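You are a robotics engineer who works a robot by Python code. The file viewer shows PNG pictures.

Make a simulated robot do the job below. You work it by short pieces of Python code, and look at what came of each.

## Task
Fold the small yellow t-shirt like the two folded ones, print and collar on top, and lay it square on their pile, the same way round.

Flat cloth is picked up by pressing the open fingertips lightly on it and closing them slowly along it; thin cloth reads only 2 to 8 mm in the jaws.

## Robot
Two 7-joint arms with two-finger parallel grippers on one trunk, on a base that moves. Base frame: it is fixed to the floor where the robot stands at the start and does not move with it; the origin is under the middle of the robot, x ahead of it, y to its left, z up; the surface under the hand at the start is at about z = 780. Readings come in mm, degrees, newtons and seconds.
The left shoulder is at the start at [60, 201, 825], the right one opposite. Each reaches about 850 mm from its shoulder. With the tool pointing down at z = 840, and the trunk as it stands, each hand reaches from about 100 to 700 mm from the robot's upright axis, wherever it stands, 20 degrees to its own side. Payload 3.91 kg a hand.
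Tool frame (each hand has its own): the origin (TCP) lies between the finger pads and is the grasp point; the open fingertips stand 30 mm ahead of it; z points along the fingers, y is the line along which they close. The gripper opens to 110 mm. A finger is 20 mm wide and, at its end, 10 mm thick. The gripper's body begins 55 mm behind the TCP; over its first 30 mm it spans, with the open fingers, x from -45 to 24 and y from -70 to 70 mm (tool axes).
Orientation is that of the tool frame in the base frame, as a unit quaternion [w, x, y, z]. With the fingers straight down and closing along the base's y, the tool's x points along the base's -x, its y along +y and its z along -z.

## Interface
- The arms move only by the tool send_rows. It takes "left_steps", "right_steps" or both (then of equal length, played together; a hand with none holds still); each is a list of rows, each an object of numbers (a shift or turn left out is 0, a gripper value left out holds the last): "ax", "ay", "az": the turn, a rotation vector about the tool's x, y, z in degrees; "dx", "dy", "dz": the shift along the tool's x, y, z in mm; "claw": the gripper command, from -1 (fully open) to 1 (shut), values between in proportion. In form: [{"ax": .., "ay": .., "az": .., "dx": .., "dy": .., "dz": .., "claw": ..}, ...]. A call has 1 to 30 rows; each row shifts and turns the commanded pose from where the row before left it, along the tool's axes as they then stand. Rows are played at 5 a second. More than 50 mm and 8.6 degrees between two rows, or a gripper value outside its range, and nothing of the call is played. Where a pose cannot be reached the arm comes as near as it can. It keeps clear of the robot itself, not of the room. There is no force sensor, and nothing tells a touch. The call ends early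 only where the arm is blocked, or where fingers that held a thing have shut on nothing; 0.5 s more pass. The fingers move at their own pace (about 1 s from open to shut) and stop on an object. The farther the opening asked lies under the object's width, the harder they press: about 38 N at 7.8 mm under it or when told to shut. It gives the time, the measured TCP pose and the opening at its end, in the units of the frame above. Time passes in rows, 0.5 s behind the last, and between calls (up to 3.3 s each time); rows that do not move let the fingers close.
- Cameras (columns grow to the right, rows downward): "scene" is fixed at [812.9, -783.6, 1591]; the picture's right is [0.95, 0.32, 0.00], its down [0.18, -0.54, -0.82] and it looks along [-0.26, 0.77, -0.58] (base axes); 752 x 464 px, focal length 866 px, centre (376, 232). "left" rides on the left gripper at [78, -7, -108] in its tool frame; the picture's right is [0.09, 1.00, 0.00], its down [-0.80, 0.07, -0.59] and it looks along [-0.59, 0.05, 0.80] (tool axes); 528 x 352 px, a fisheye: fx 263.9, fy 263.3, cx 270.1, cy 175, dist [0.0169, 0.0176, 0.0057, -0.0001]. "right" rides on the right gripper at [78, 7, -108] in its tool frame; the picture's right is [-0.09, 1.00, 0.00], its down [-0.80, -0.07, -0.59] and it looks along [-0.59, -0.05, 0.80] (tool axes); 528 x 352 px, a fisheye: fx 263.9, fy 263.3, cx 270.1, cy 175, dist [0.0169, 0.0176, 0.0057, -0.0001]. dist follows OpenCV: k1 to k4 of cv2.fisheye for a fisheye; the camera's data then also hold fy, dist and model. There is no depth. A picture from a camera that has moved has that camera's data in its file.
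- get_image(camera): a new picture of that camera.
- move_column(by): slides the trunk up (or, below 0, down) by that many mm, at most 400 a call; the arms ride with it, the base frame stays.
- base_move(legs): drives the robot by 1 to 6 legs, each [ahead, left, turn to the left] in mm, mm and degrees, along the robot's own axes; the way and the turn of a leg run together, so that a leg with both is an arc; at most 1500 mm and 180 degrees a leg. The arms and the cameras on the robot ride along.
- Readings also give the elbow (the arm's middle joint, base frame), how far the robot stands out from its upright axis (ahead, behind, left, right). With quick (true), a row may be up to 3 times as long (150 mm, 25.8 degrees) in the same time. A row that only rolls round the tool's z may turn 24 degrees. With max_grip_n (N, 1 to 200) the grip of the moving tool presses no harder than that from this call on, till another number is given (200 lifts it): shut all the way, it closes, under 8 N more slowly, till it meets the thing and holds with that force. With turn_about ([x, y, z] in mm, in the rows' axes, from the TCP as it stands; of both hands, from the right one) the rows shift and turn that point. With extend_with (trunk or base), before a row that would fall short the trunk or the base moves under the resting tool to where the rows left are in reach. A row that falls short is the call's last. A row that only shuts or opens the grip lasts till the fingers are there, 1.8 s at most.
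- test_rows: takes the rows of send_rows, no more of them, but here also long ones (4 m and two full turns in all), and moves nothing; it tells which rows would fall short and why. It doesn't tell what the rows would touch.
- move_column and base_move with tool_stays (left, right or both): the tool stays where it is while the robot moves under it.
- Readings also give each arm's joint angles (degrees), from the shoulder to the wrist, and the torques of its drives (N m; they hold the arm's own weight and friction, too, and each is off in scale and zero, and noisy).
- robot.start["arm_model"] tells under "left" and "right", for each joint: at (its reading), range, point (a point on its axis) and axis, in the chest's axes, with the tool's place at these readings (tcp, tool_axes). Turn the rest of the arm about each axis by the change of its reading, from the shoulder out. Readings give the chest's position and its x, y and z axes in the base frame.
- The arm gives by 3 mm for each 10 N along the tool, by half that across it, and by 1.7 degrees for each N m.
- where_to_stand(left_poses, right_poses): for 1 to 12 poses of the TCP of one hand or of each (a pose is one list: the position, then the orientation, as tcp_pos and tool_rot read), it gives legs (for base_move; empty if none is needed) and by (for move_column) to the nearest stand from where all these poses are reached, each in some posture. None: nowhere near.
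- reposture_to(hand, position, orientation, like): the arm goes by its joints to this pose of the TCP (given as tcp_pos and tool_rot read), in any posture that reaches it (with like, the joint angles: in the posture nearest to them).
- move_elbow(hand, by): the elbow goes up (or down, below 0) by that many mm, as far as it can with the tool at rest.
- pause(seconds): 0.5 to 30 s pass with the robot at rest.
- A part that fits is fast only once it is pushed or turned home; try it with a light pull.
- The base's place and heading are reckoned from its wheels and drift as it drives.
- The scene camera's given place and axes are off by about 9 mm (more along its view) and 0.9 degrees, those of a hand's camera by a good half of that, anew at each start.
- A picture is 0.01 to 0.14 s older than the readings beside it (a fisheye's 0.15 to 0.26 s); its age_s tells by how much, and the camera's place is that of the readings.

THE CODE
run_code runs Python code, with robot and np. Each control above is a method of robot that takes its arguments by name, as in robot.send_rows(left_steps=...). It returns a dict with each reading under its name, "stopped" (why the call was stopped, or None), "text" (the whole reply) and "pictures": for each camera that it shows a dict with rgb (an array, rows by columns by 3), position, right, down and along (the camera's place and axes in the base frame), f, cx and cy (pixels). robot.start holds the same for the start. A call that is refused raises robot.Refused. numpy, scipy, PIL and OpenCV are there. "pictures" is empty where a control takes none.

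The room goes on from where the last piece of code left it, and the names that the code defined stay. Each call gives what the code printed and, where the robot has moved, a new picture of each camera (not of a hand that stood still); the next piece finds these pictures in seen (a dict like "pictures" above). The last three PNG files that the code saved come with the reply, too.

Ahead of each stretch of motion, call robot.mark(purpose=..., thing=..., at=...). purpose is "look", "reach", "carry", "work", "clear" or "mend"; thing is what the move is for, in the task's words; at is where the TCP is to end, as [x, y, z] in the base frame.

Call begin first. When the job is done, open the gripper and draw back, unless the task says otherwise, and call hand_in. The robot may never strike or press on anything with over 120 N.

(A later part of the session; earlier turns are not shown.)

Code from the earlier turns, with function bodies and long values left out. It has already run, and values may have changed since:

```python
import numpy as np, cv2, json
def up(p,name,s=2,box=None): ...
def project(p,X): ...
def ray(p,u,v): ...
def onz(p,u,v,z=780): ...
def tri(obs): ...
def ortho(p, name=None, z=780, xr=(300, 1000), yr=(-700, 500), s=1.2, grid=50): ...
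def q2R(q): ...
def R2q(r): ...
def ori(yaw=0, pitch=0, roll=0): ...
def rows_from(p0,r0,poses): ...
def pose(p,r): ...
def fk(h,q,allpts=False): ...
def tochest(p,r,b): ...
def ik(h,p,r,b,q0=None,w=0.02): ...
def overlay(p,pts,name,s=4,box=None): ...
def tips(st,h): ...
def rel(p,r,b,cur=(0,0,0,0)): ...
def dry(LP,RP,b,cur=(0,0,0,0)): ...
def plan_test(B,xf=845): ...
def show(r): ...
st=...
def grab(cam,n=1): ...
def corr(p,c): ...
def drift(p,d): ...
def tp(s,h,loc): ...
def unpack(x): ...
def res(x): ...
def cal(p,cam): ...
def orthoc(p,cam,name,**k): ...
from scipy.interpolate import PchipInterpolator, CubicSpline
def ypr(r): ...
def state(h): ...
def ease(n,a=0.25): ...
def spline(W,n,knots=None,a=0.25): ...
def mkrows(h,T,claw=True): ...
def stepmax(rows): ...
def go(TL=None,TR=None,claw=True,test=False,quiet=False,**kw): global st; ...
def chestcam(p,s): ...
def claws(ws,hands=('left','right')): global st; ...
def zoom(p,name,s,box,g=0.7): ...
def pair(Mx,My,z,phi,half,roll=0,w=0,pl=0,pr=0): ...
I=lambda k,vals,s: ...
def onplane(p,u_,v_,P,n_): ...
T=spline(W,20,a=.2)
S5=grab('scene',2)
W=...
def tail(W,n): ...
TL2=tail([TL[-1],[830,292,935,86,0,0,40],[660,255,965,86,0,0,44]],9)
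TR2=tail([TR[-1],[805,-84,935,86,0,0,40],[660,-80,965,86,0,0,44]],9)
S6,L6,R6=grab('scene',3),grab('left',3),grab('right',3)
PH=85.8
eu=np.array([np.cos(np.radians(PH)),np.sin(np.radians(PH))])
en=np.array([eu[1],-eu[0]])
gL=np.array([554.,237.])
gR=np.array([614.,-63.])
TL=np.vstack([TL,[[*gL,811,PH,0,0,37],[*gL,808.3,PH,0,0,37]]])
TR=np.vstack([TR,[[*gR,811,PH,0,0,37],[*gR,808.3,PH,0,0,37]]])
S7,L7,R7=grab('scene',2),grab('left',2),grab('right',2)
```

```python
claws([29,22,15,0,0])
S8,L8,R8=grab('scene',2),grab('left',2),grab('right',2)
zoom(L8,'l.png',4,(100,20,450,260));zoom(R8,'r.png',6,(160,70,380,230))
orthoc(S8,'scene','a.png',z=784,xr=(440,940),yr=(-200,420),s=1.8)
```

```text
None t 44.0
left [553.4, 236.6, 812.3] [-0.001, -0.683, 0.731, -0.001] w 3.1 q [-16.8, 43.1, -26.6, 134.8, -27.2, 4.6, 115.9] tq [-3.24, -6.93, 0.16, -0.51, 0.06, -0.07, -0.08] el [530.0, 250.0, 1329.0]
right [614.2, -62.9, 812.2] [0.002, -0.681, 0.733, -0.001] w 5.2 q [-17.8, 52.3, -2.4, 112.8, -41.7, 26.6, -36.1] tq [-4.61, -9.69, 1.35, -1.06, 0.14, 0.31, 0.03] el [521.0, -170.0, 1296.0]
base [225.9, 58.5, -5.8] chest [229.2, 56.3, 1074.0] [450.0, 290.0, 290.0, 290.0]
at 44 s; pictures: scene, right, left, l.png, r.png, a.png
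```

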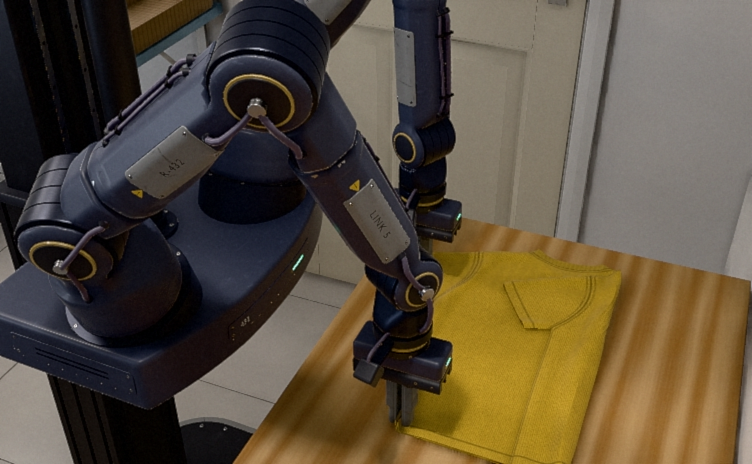

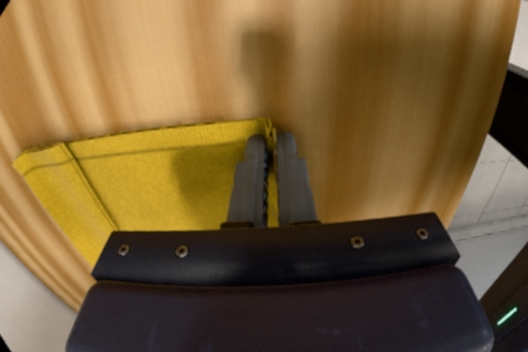

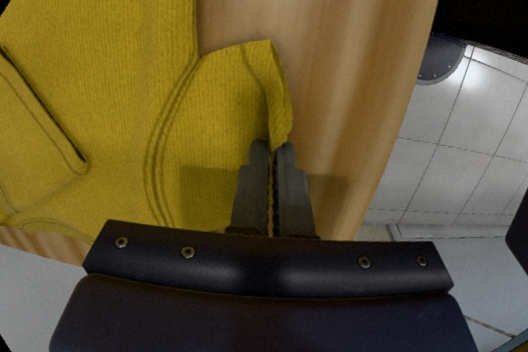

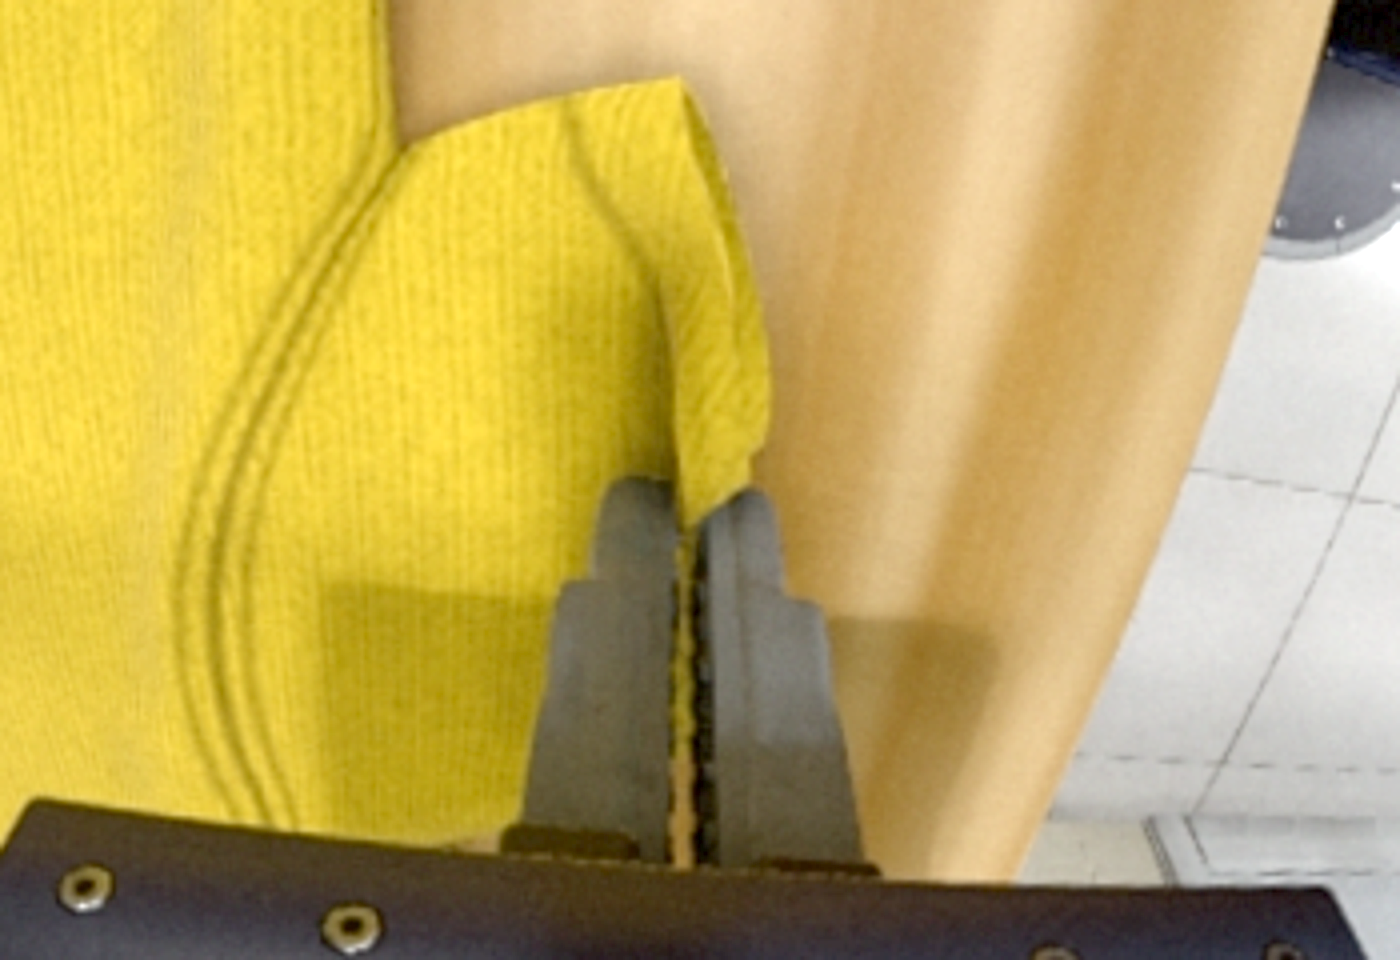

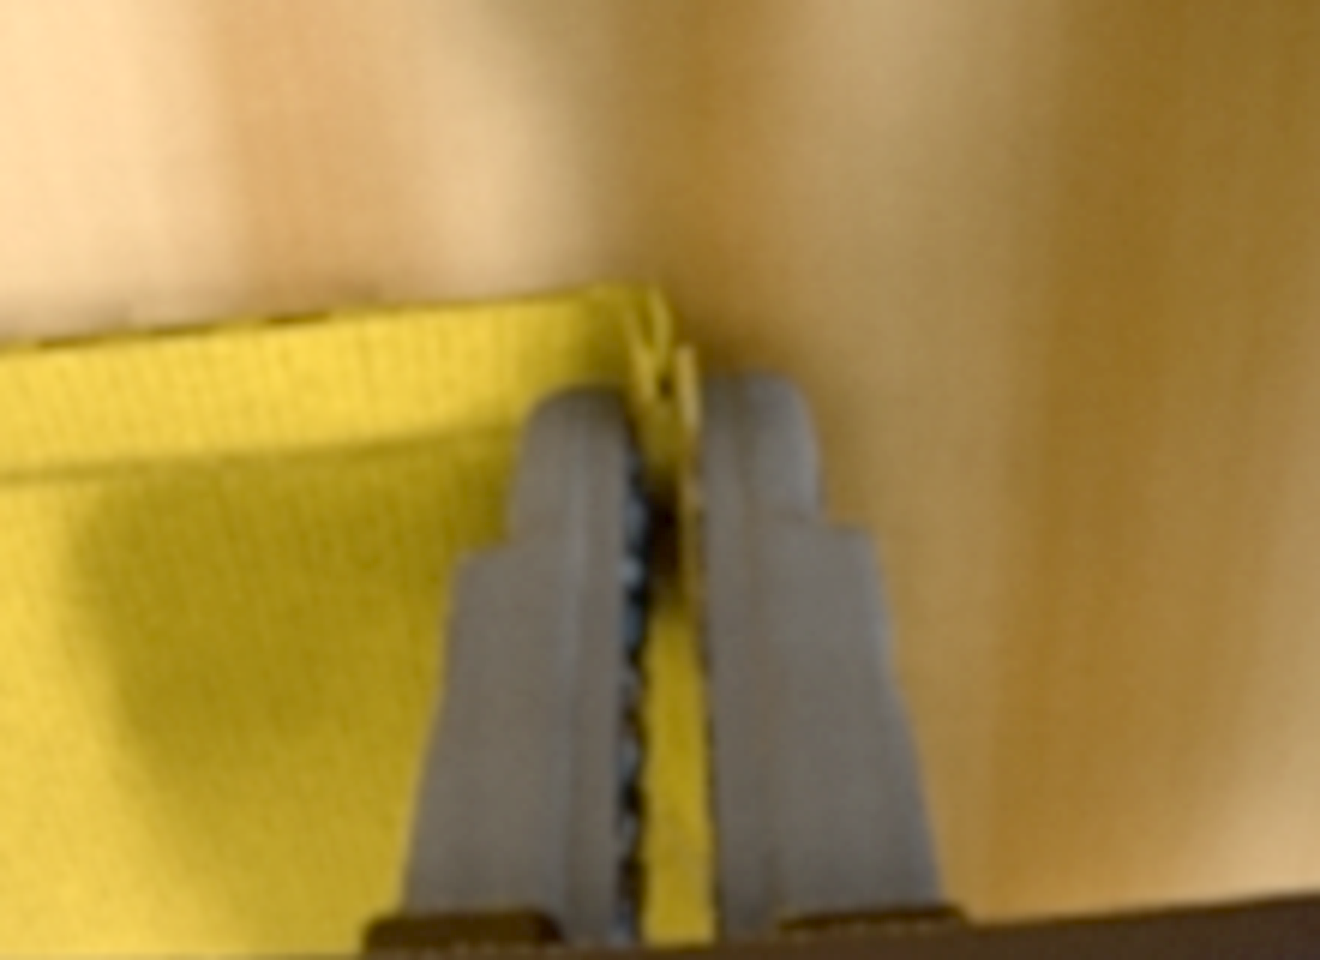

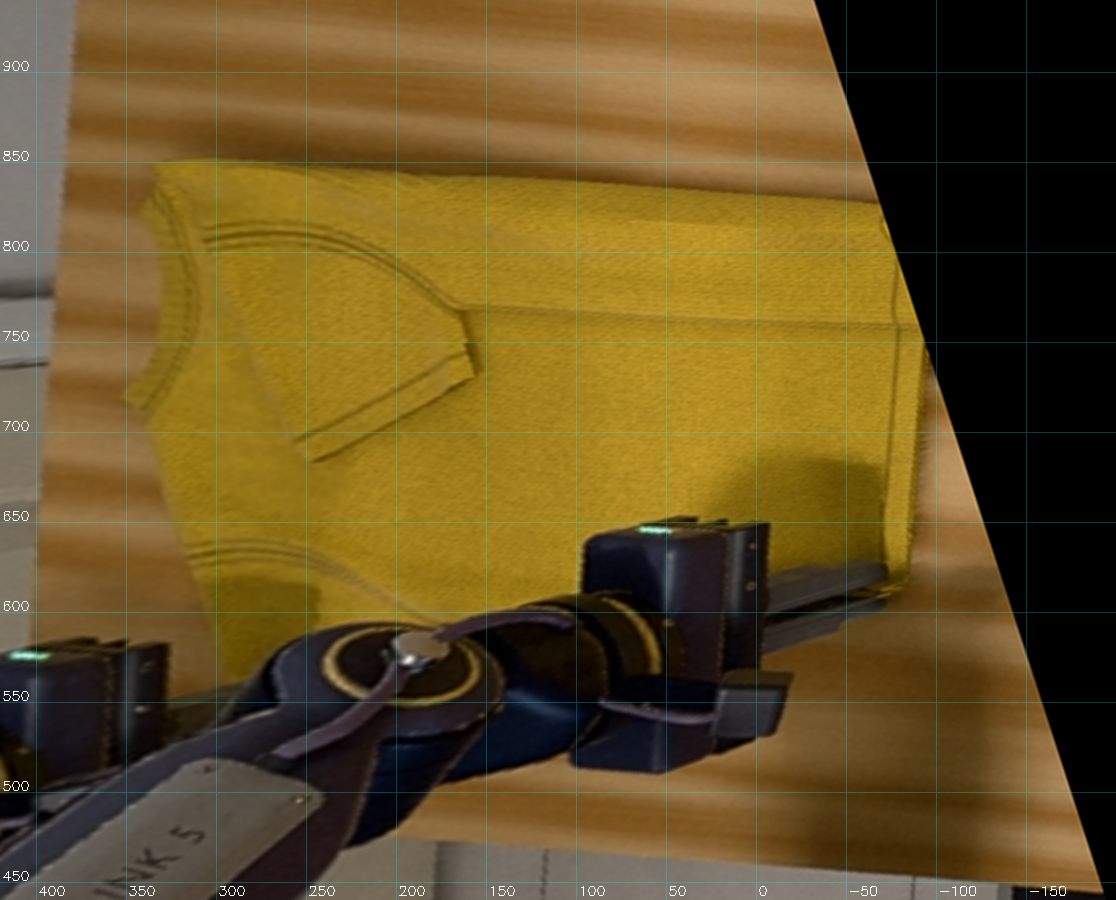

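```python
def tiprow(xy,z,yaw,pitch,roll,w):
    return np.r_[np.r_[xy,z]-ori(yaw,pitch,roll).apply([0,0,30]),yaw,pitch,roll,w]
n=15;s=ease(n,.25);K=[0,.25,.5,.75,1]
dL=I(K,[0,45,110,174,219],s);hL=I(K,[-1.7,58,94,66,17],s)
dR=I(K,[0,9,27,44,54],s);hR=I(K,[-1.7,24,38,30,14],s);ro=I([0,.3,1],[0,-4,-28],s)
TL=np.array([tiprow(gL+en*d,780+h,PH,0,r,0) for d,h,r in zip(dL,hL,ro)])
TR=np.array([tiprow(gR+en*d,780+h,PH,0,r,0) for d,h,r in zip(dR,hR,ro)])
robot.mark(purpose='work',thing='small yellow t-shirt: fold the second side in',at=[float(a) for a in TL[-1][:3]])
go(TL,TR,claw=False)
S9,L9,R9=grab('scene',2),grab('left',2),grab('right',2)
orthoc(L9,'left','l.png',z=787,xr=(560,900),yr=(60,400),s=2.5,grid=20);zoom(R9,'r.png',4,(50,20,400,260))
orthoc(S9,'scene','a.png',z=787,xr=(540,900),yr=(-150,400),s=2.2)
```

```text
{'left_steps': (15, (np.float64(28.9), np.float64(3.6))), 'right_steps': (15, (np.float64(9.6), np.float64(3.6)))}
left err [-1.2 -0.1  0.5] ang [ 0.2 -0.3 -0.1]
right err [-1.1 -0.5  1.2] ang [-0.   0.2  0.2]
None t 48.1
left [785.3, 219.8, 824.0] [-0.167, -0.661, 0.71, 0.176] w 2.9 q [-0.7, 69.5, -11.2, 55.3, -9.0, 82.7, 94.2] tq [-8.31, -18.83, 0.72, -6.42, 0.1, 0.73, -0.02] el [627.0, 255.0, 1186.0]
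right [680.8, -68.5, 821.7] [-0.162, -0.661, 0.711, 0.177] w 4.7 q [-4.4, 66.9, 10.6, 74.8, -23.2, 73.1, -61.6] tq [-7.03, -16.33, 3.16, -3.35, 0.24, 0.55, 0.02] el [573.0, -204.0, 1207.0]
base [225.9, 58.5, -5.8] chest [230.8, 56.3, 1073.9] [690.0, 290.0, 290.0, 300.0]
at 48 s; pictures: scene, right, left, l.png, r.png, a.png
```

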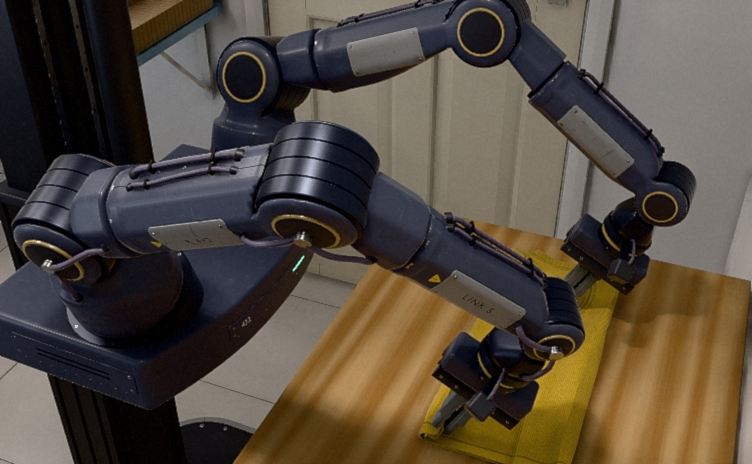

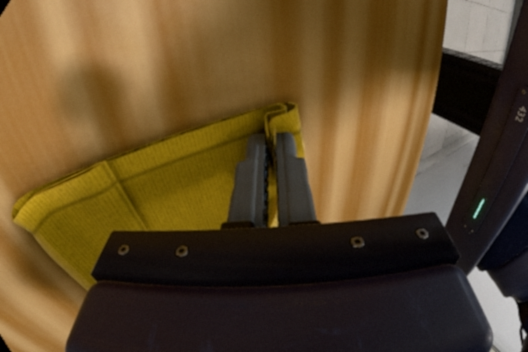

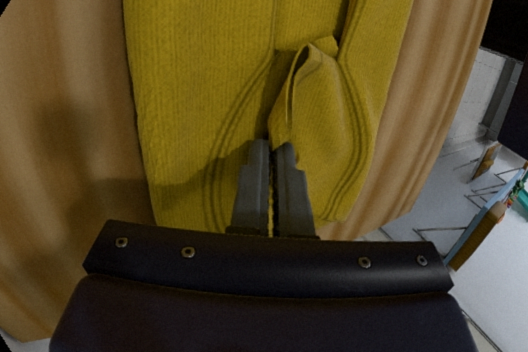

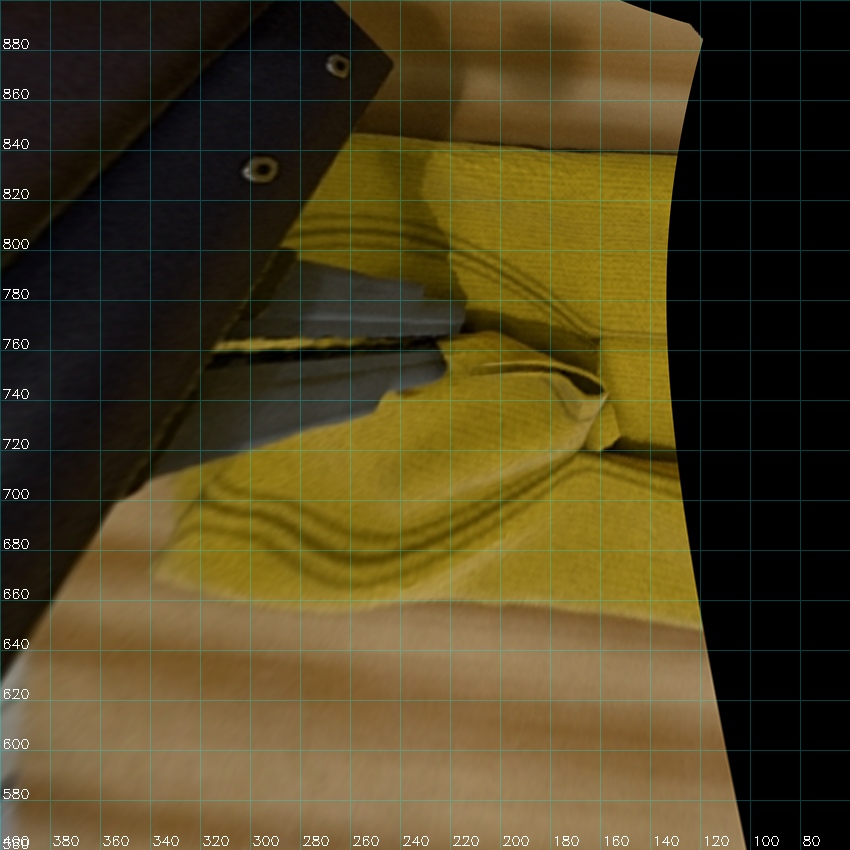

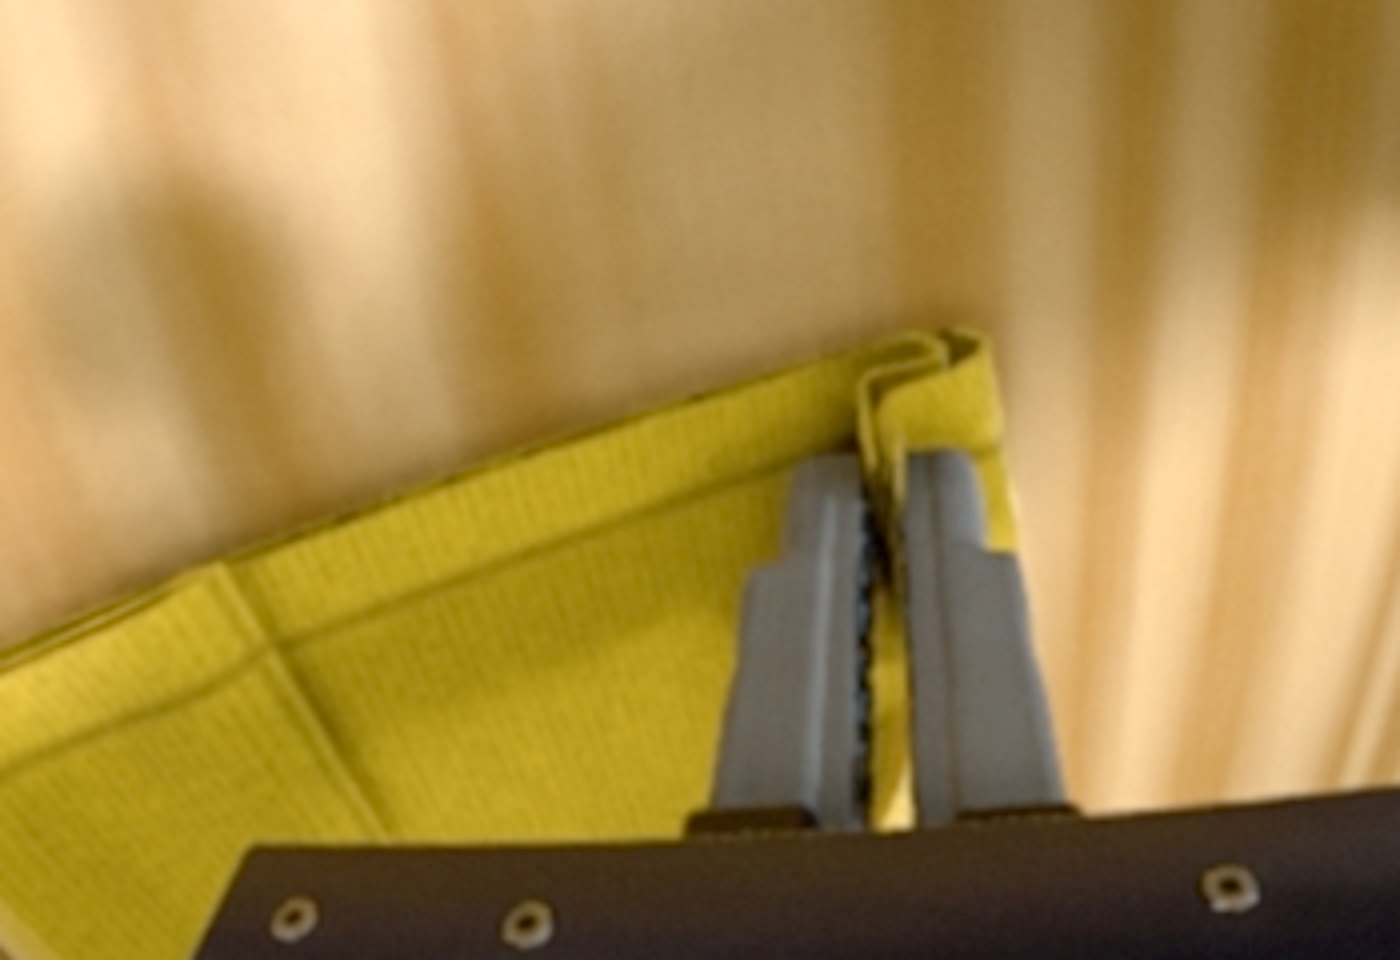

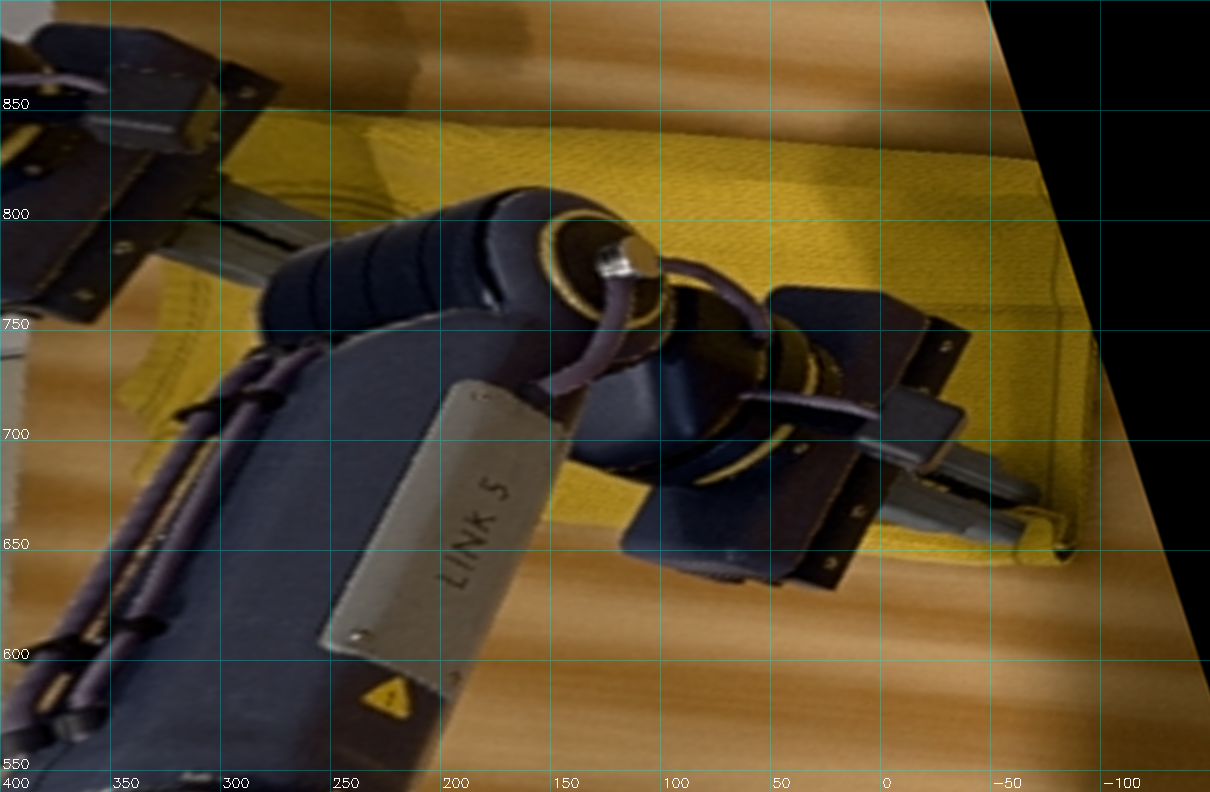

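```python
robot.mark(purpose='work',thing='small yellow t-shirt: finish the second side fold',at=[793,219,824])
TL=np.array([tiprow(gL+en*d,780+h,PH,0,-28,0) for d,h in [(224,18),(228,19)]])
TR=np.array([tiprow(gR+en*d,780+h,PH,0,-28,0) for d,h in [(60,15),(65,16)]])
go(TL,TR,claw=False,quiet=True)
robot.mark(purpose='clear',thing='small yellow t-shirt: let go of the second fold',at=[820,120,950])
TL=np.array([tiprow(gL+en*d,780+h,PH,0,r,w) for d,h,r,w in [(228,19,-28,22),(236,19,-26,22),(250,19,-22,22),(266,24,-17,22),(278,42,-11,26),(282,72,-5,32)]])
TR=np.array([tiprow(gR+en*d,780+h,PH,0,r,w) for d,h,r,w in [(65,16,-28,22),(73,16,-26,22),(86,16,-22,22),(100,21,-17,22),(110,40,-11,26),(112,70,-5,32)]])
TL2=tail([TL[-1],[835,185,935,62,0,0,40],[822,95,965,30,0,0,46]],9)
TR2=tail([TR[-1],[705,-72,925,62,6,0,40],[660,-70,950,30,14,0,46]],9)
go(np.vstack([TL,TL2]),np.vstack([TR,TR2]))
st10=st
S10,L10,R10=grab('scene',3),grab('left',3),grab('right',3)
orthoc(S10,'scene','a.png',z=787,xr=(560,920),yr=(-160,400),s=2.2)
orthoc(L10,'left','b.png',z=787,xr=(560,920),yr=(-160,400),s=2.2)
orthoc(R10,'right','c.png',z=787,xr=(560,920),yr=(-500,200),s=2)
```

```text
{'left_steps': (2, (np.float64(5.1), np.float64(0.0))), 'right_steps': (2, (np.float64(6.1), np.float64(0.0)))}
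left err [-1.3 -0.1  0.3] ang [ 0.2 -0.3 -0.1]
right err [-1.1 -0.5  0.7] ang [-0.   0.2  0.1]
{'left_steps': (15, (np.float64(30.5), np.float64(8.8))), 'right_steps': (15, (np.float64(30.5), np.float64(8.8)))}
Traceback (most recent call last):
  File "code26", line 11, in <module>
    go(np.vstack([TL,TL2]),np.vstack([TR,TR2]))
    ~~^^^^^^^^^^^^^^^^^^^^^^^^^^^^^^^^^^^^^^^^^
  File "code13", line 28, in go
    st=robot.send_rows(**a,**kw)
Refused: row 7 steps farther than a row can; nothing moved
at 49 s; pictures: scene, right, left
```

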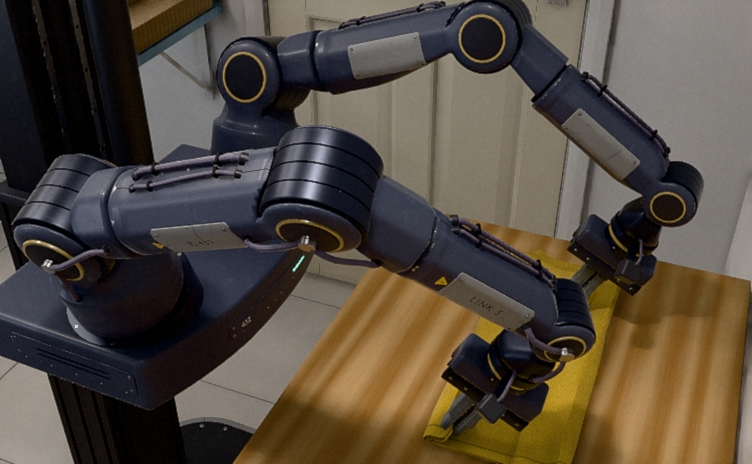

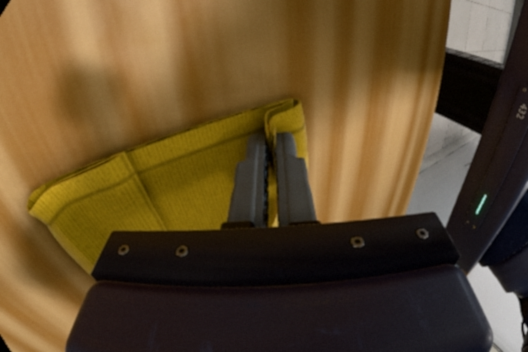

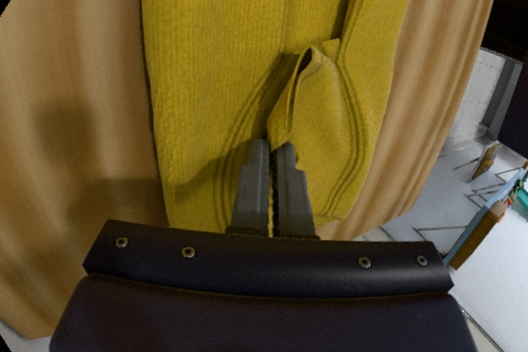

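```python
TL2=tail([TL[-1],[835,190,935,66,0,0,40],[822,120,965,42,0,0,46]],9)
TR2=tail([TR[-1],[705,-72,925,68,4,0,40],[665,-70,950,42,10,0,46]],9)
go(np.vstack([TL,TL2]),np.vstack([TR,TR2]))
st10=st
S10,L10,R10=grab('scene',3),grab('left',3),grab('right',3)
orthoc(S10,'scene','a.png',z=787,xr=(560,920),yr=(-160,400),s=2.2)
orthoc(L10,'left','b.png',z=787,xr=(560,920),yr=(-160,400),s=2.2)
orthoc(R10,'right','c.png',z=787,xr=(560,920),yr=(-500,200),s=2)
```

```text
{'left_steps': (15, (np.float64(30.5), np.float64(6.6))), 'right_steps': (15, (np.float64(30.5), np.float64(7.4)))}
left err [-1.  -0.6  0.5] ang [ 0.2  0.  -0.1]
right err [-1.  -0.6  0.9] ang [-0.1  0.1  0.2]
None t 53.0
left [821.0, 119.4, 965.5] [0.0, -0.36, 0.933, 0.001] w 45.8 q [-12.4, 50.2, -1.4, 68.9, -20.4, 66.4, 68.6] tq [-6.99, -16.6, 2.52, -7.38, 0.14, -0.04, -0.04] el [562.0, 247.0, 1297.0]
right [664.0, -70.6, 950.9] [0.083, -0.356, 0.93, 0.03] w 46.5 q [-17.9, 32.4, -0.2, 108.6, -23.0, 38.3, -13.2] tq [-4.77, -10.22, 2.41, -4.78, 0.06, -0.02, -0.03] el [434.0, -213.0, 1361.0]
base [225.9, 58.5, -5.8] chest [230.2, 56.1, 1074.0] [640.0, 290.0, 290.0, 310.0]
at 53 s; pictures: scene, right, left, a.png, b.png, c.png
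```

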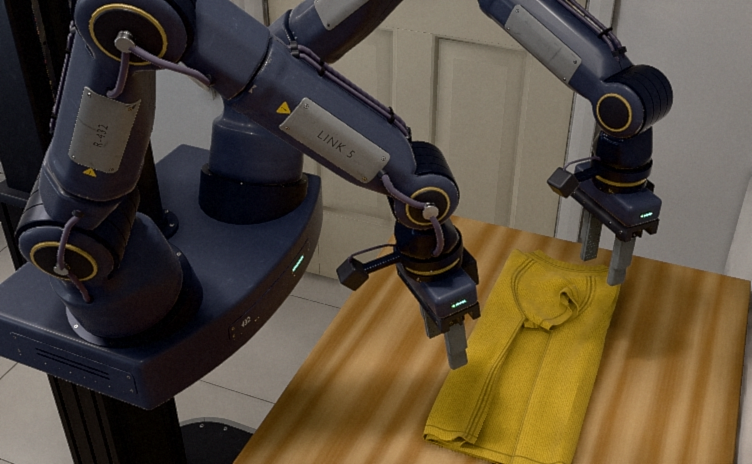

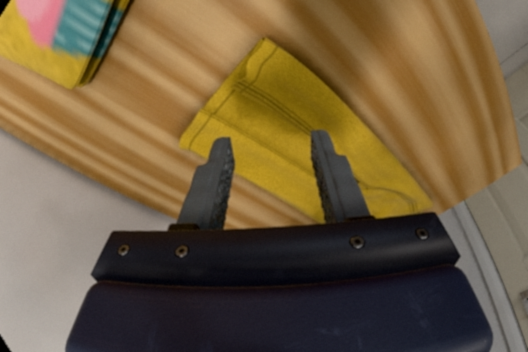

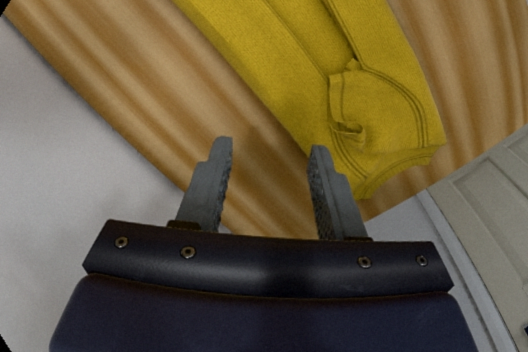

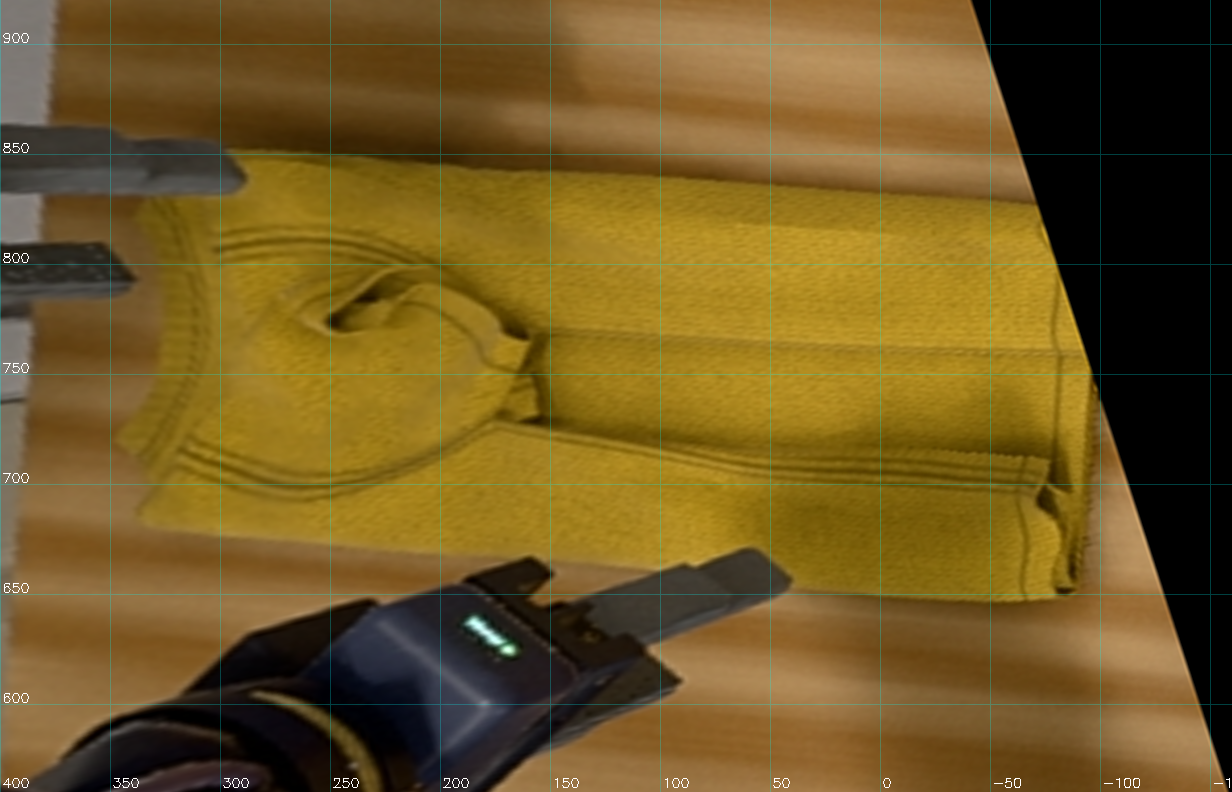

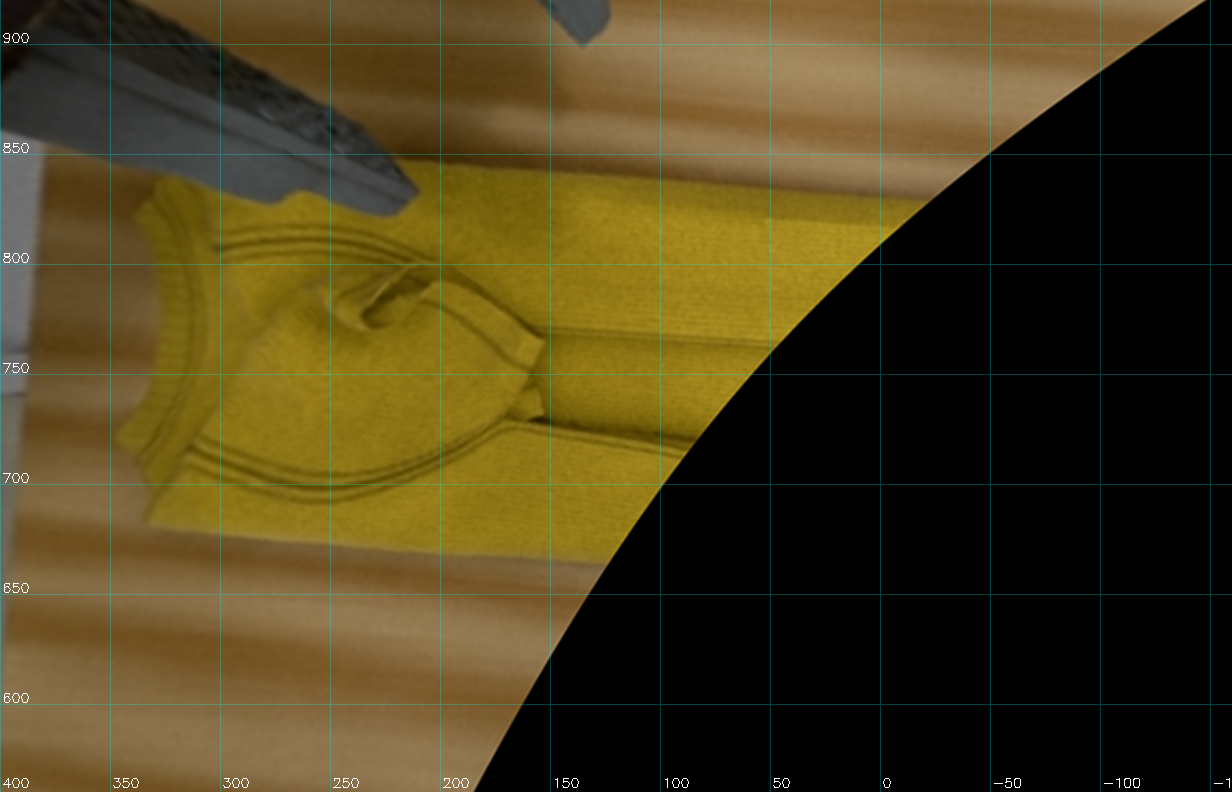

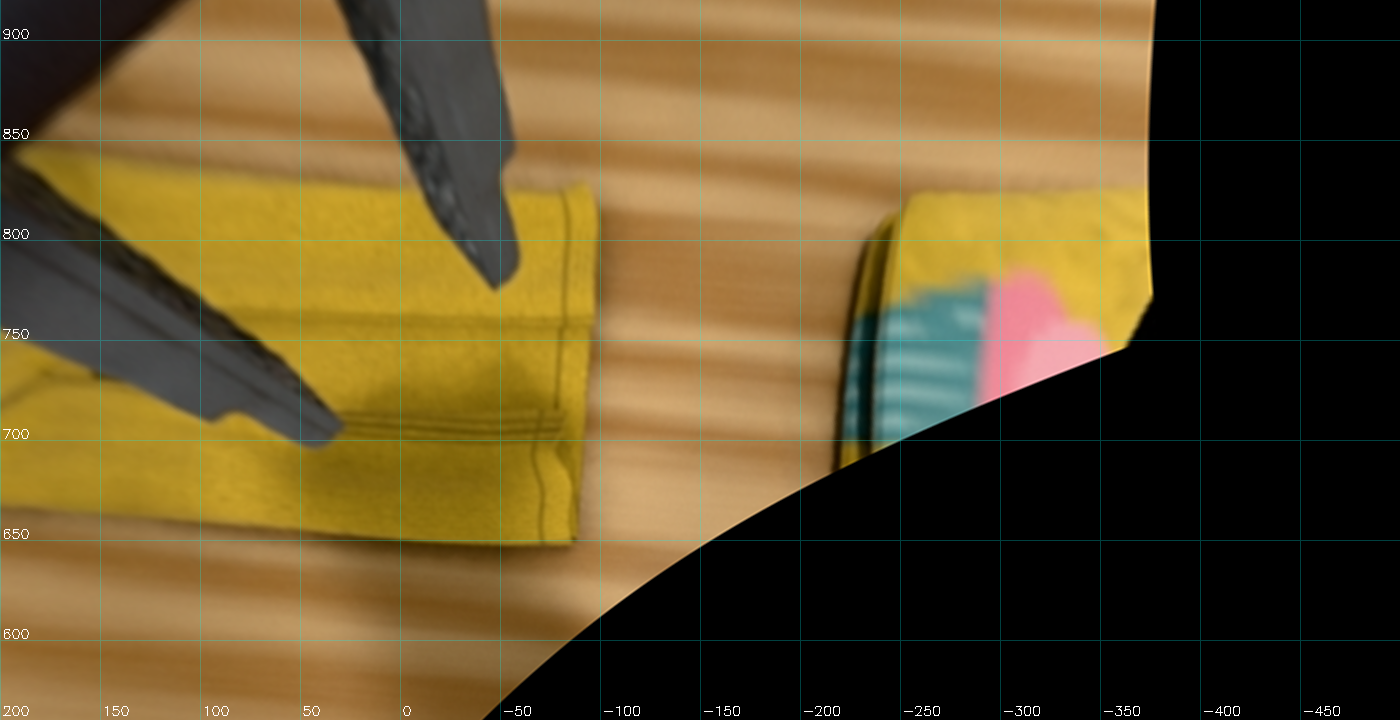

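```python
S10=grab('scene',8);L10=grab('left',6);R10=grab('right',6)
zoom(S10,'a.png',9,(485,240,635,350),1);zoom(S10,'b.png',9,(410,370,560,464),1);zoom(L10,'c.png',7,(290,30,460,210),1)
```

```text
at 53 s; pictures: a.png, b.png, c.png
```

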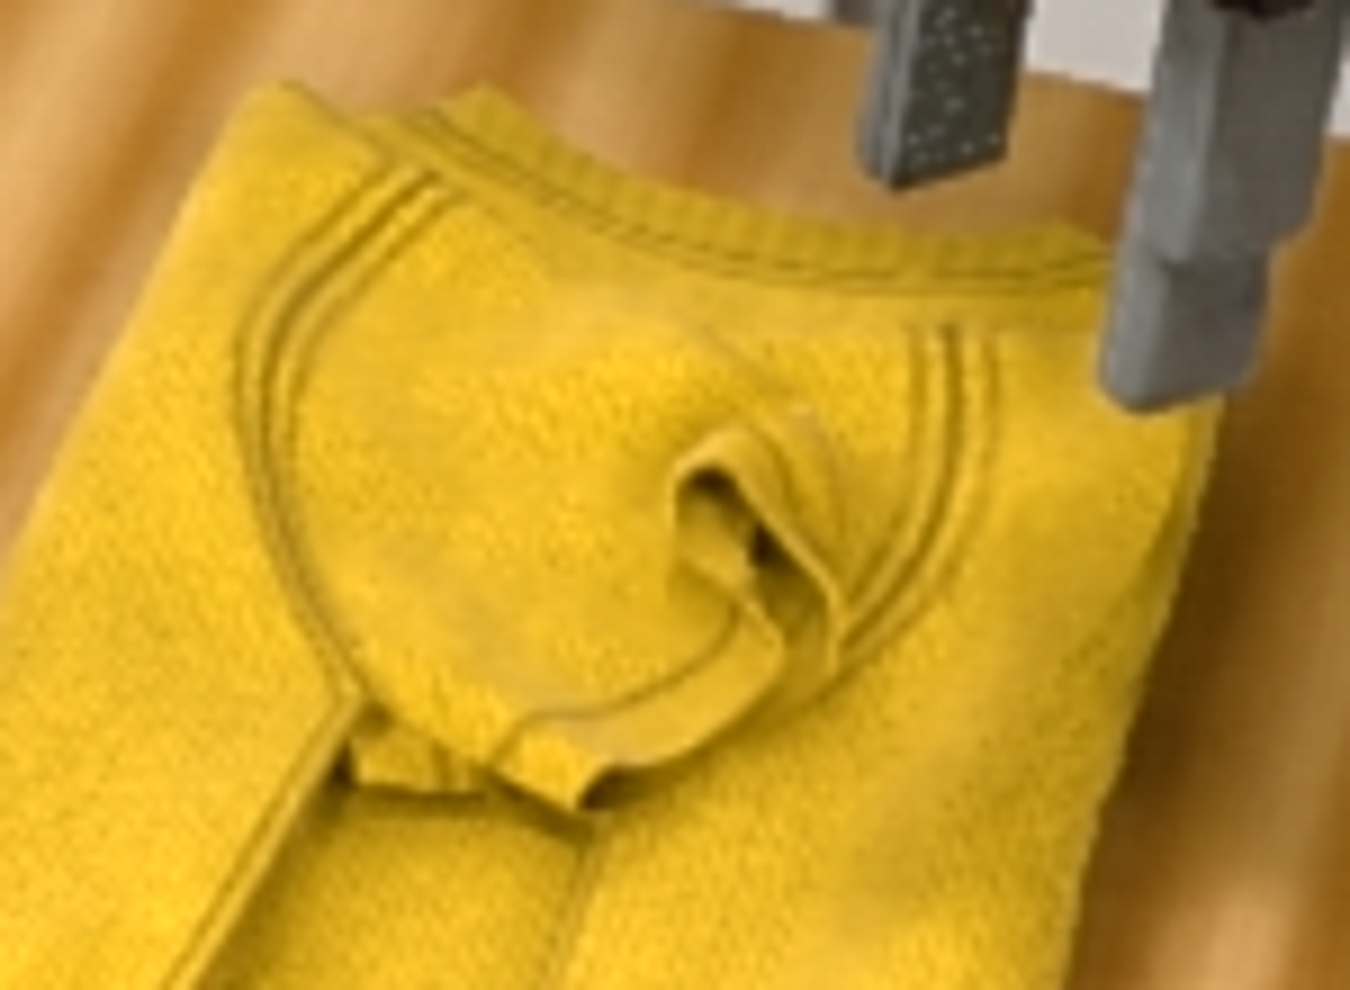

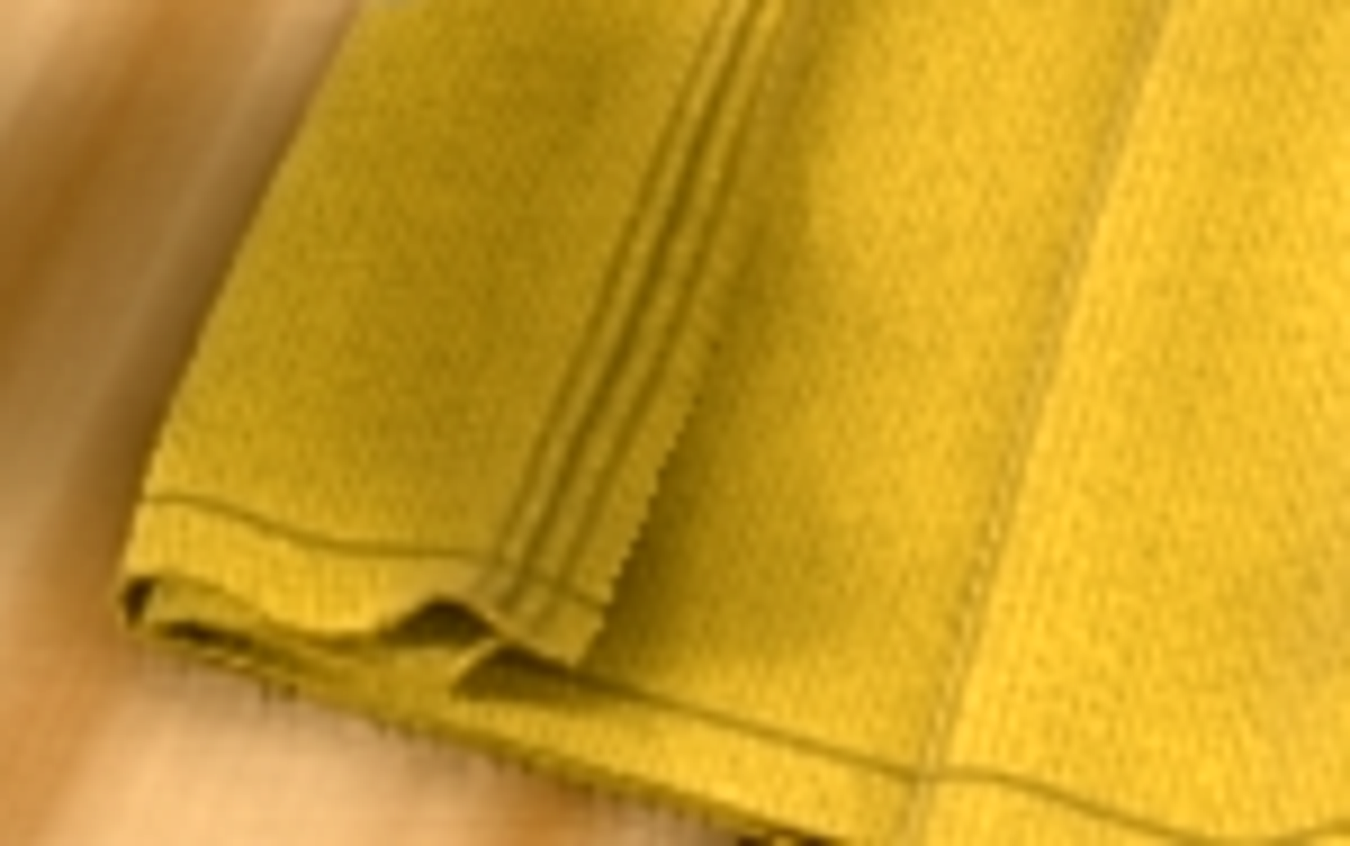

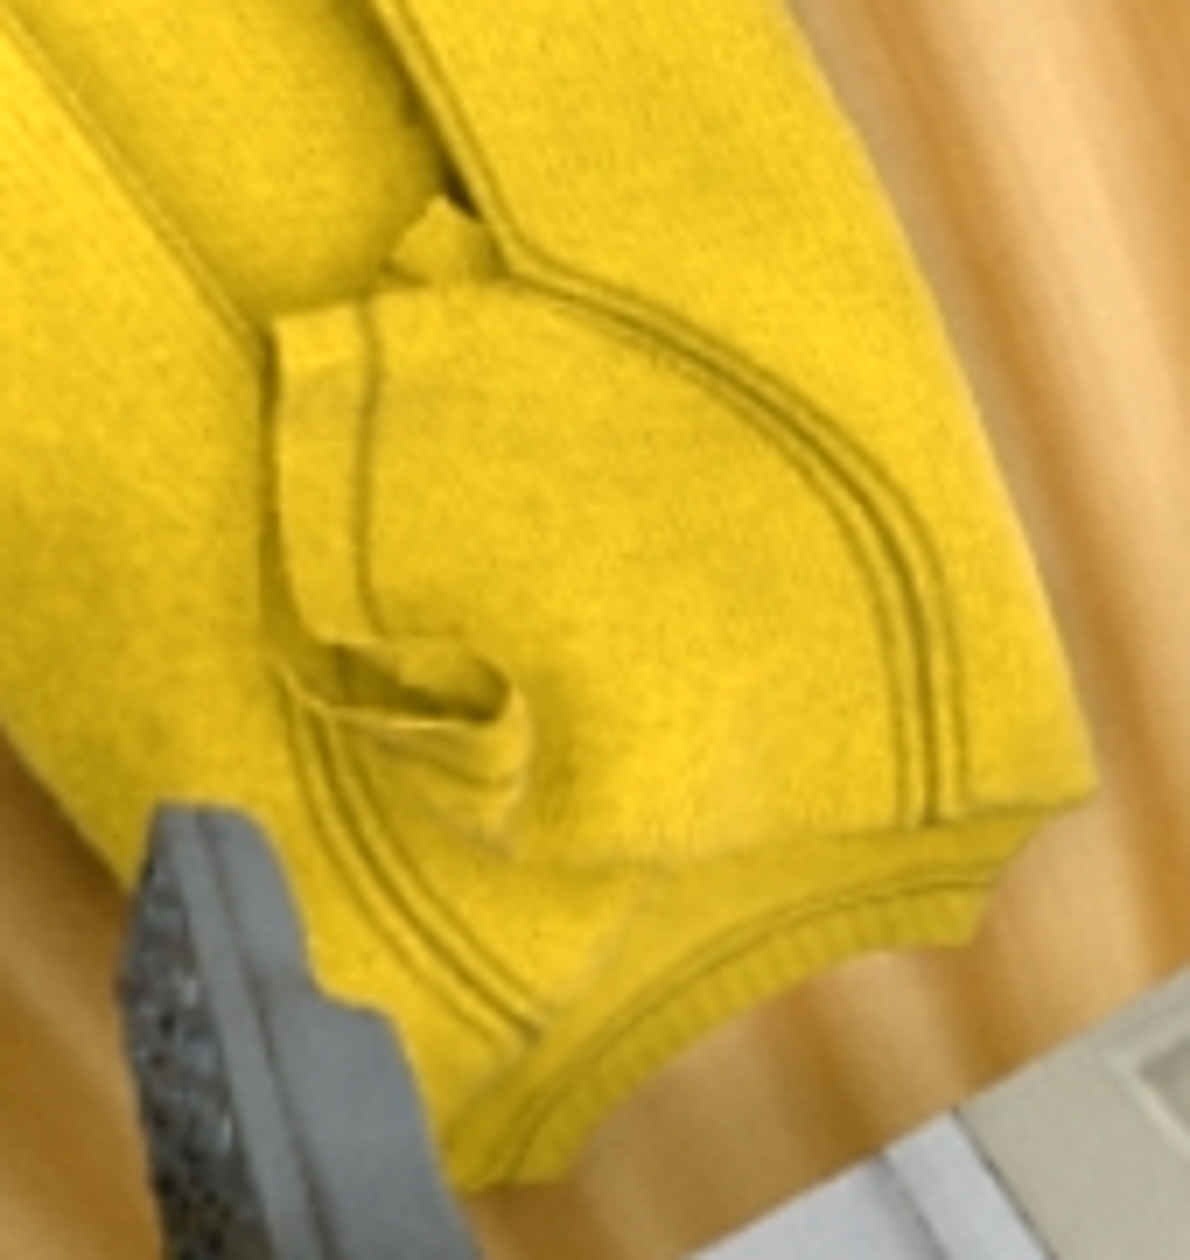

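```python
Sc,Lc,Rc=cal(S10,'scene'),cal(L10,'left'),cal(R10,'right')
def sa(x,y): return (Sc,485+x/9,240+y/9)
def lc(x,y): return (Lc,290+x/7,30+y/7)
for nm,a,b in [('tip',sa(700,462),lc(512,700)),('cuff out',sa(835,610),lc(315,708)),('cuff in',sa(783,650),lc(325,642)),('low',sa(583,808),lc(273,320)),('pit',sa(352,690),lc(510,262)),('seam top',sa(420,170),lc(932,822)),('seam1 top',sa(945,325),lc(530,1040)),('corner',sa(275,82),lc(1097,790)),('collarN',sa(487,85),lc(972,943)),('collarF',sa(1062,220),lc(562,1172))]:
    X,e=tri([a,b]);print(nm,np.round(X,1),e)
```

```text
tip [772.  218.1 813.5] [array([-0.6, -0. ]), array([-0.5,  0.5])]
cuff out [798.2 205.4 799.6] [array([ 0.3, -0. ]), array([ 0.2, -0.3])]
cuff in [791.  199.7 793.9] [array([-0.,  0.]), array([-0.,  0.])]
low [765.7 149.4 795.9] [array([-0.7, -0.1]), array([-0.7,  0.6])]
pit [728.9 164.8 797.1] [array([0.7, 0.2]), array([ 0.8, -0.5])]
seam top [716.  307.5 794.9] [array([1. , 0.4]), array([ 1.1, -0.4])]
seam1 top [806.4 297.5 791.3] [array([ 0.6, -0.2]), array([ 0.3, -0.6])]
corner [685.9 321.5 798.6] [array([-0.3, -0.3]), array([-0.4,  0. ])]
collarN [720.  350.2 785.3] [array([-0., -0.]), array([-0.,  0.])]
collarF [820.8 339.2 786.2] [array([-0.4,  0.2]), array([-0.1,  0.4])]
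at 53 s; pictures: none, as the robot has not moved
```

```python
robot.mark(purpose='work',thing='small yellow t-shirt: smooth the curled sleeve tip flat',at=[834,221,822])
A=spline([state('left'),[775,195,900,30,0,0,16],[742,224,845,15,0,0,6],[746,226,827,10,0,0,6]],9,a=.2)
Bq=np.array([[758,225.5,824.5,8,0,0,6],[773,225,824,6,-2,0,6],[788,224,823,4,-4,0,6],[803,223,822,2,-5,0,6],[818,222,821.5,0,-6,0,6],[833,221,821.5,-2,-6,0,6],[845,219,826,-3,-5,0,6],[850,212,845,-4,-4,0,10]])
go(np.vstack([A,Bq]),None,quiet=True)
robot.mark(purpose='reach',thing='small yellow t-shirt, hem corners',at=[815,-76,812])
YW=PH-90
TL=tail([state('left'),[846,170,895,YW,0,0,30],[830,40,915,YW,0,0,44],[818,-55,895,YW,0,0,46]],10)
TR=spline([state('right'),[650,-66,893,YW,18,0,46]],10)
go(TL,TR)
S11,L11,R11=grab('scene',4),grab('left',3),grab('right',3)
zoom(S11,'a.png',9,(485,240,635,350),1)
orthoc(L11,'left','b.png',z=787,xr=(620,880),yr=(-200,100),s=3.5,grid=20)
orthoc(R11,'right','c.png',z=787,xr=(560,820),yr=(-200,100),s=3.5,grid=20)
```

```text
{'left_steps': (17, (np.float64(29.3), np.float64(6.4)))}
left err [-0.9  0.   0.8] ang [ 0.2 -0.   0.1]
{'left_steps': (10, (np.float64(39.3), np.float64(2.9))), 'right_steps': (10, (np.float64(7.8), np.float64(6.2)))}
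left err [-1.1 -0.7  0.6] ang [-0.  -0.  -0.1]
right err [-0.7 -0.4  1.1] ang [-0.1 -0.2 -0.1]
None t 59.8
left [816.9, -55.7, 895.6] [0.0, 0.037, 0.999, 0.001] w 46.5 q [-21.2, 72.8, 9.2, 48.6, -28.9, 70.3, 38.9] tq [-7.87, -19.31, 2.34, -7.1, 0.14, 0.0, -0.02] el [600.0, 145.0, 1207.0]
right [649.3, -66.4, 894.1] [0.155, 0.037, 0.987, -0.005] w 46.5 q [-45.6, 43.1, -29.9, 119.1, -20.8, 13.5, 39.6] tq [-5.0, -10.3, -0.51, -3.35, 0.0, -0.08, 0.08] el [435.0, -97.0, 1362.0]
base [225.9, 58.5, -5.8] chest [230.2, 55.8, 1073.2] [650.0, 290.0, 290.0, 300.0]
at 60 s; pictures: scene, right, left, a.png, b.png, c.png
```

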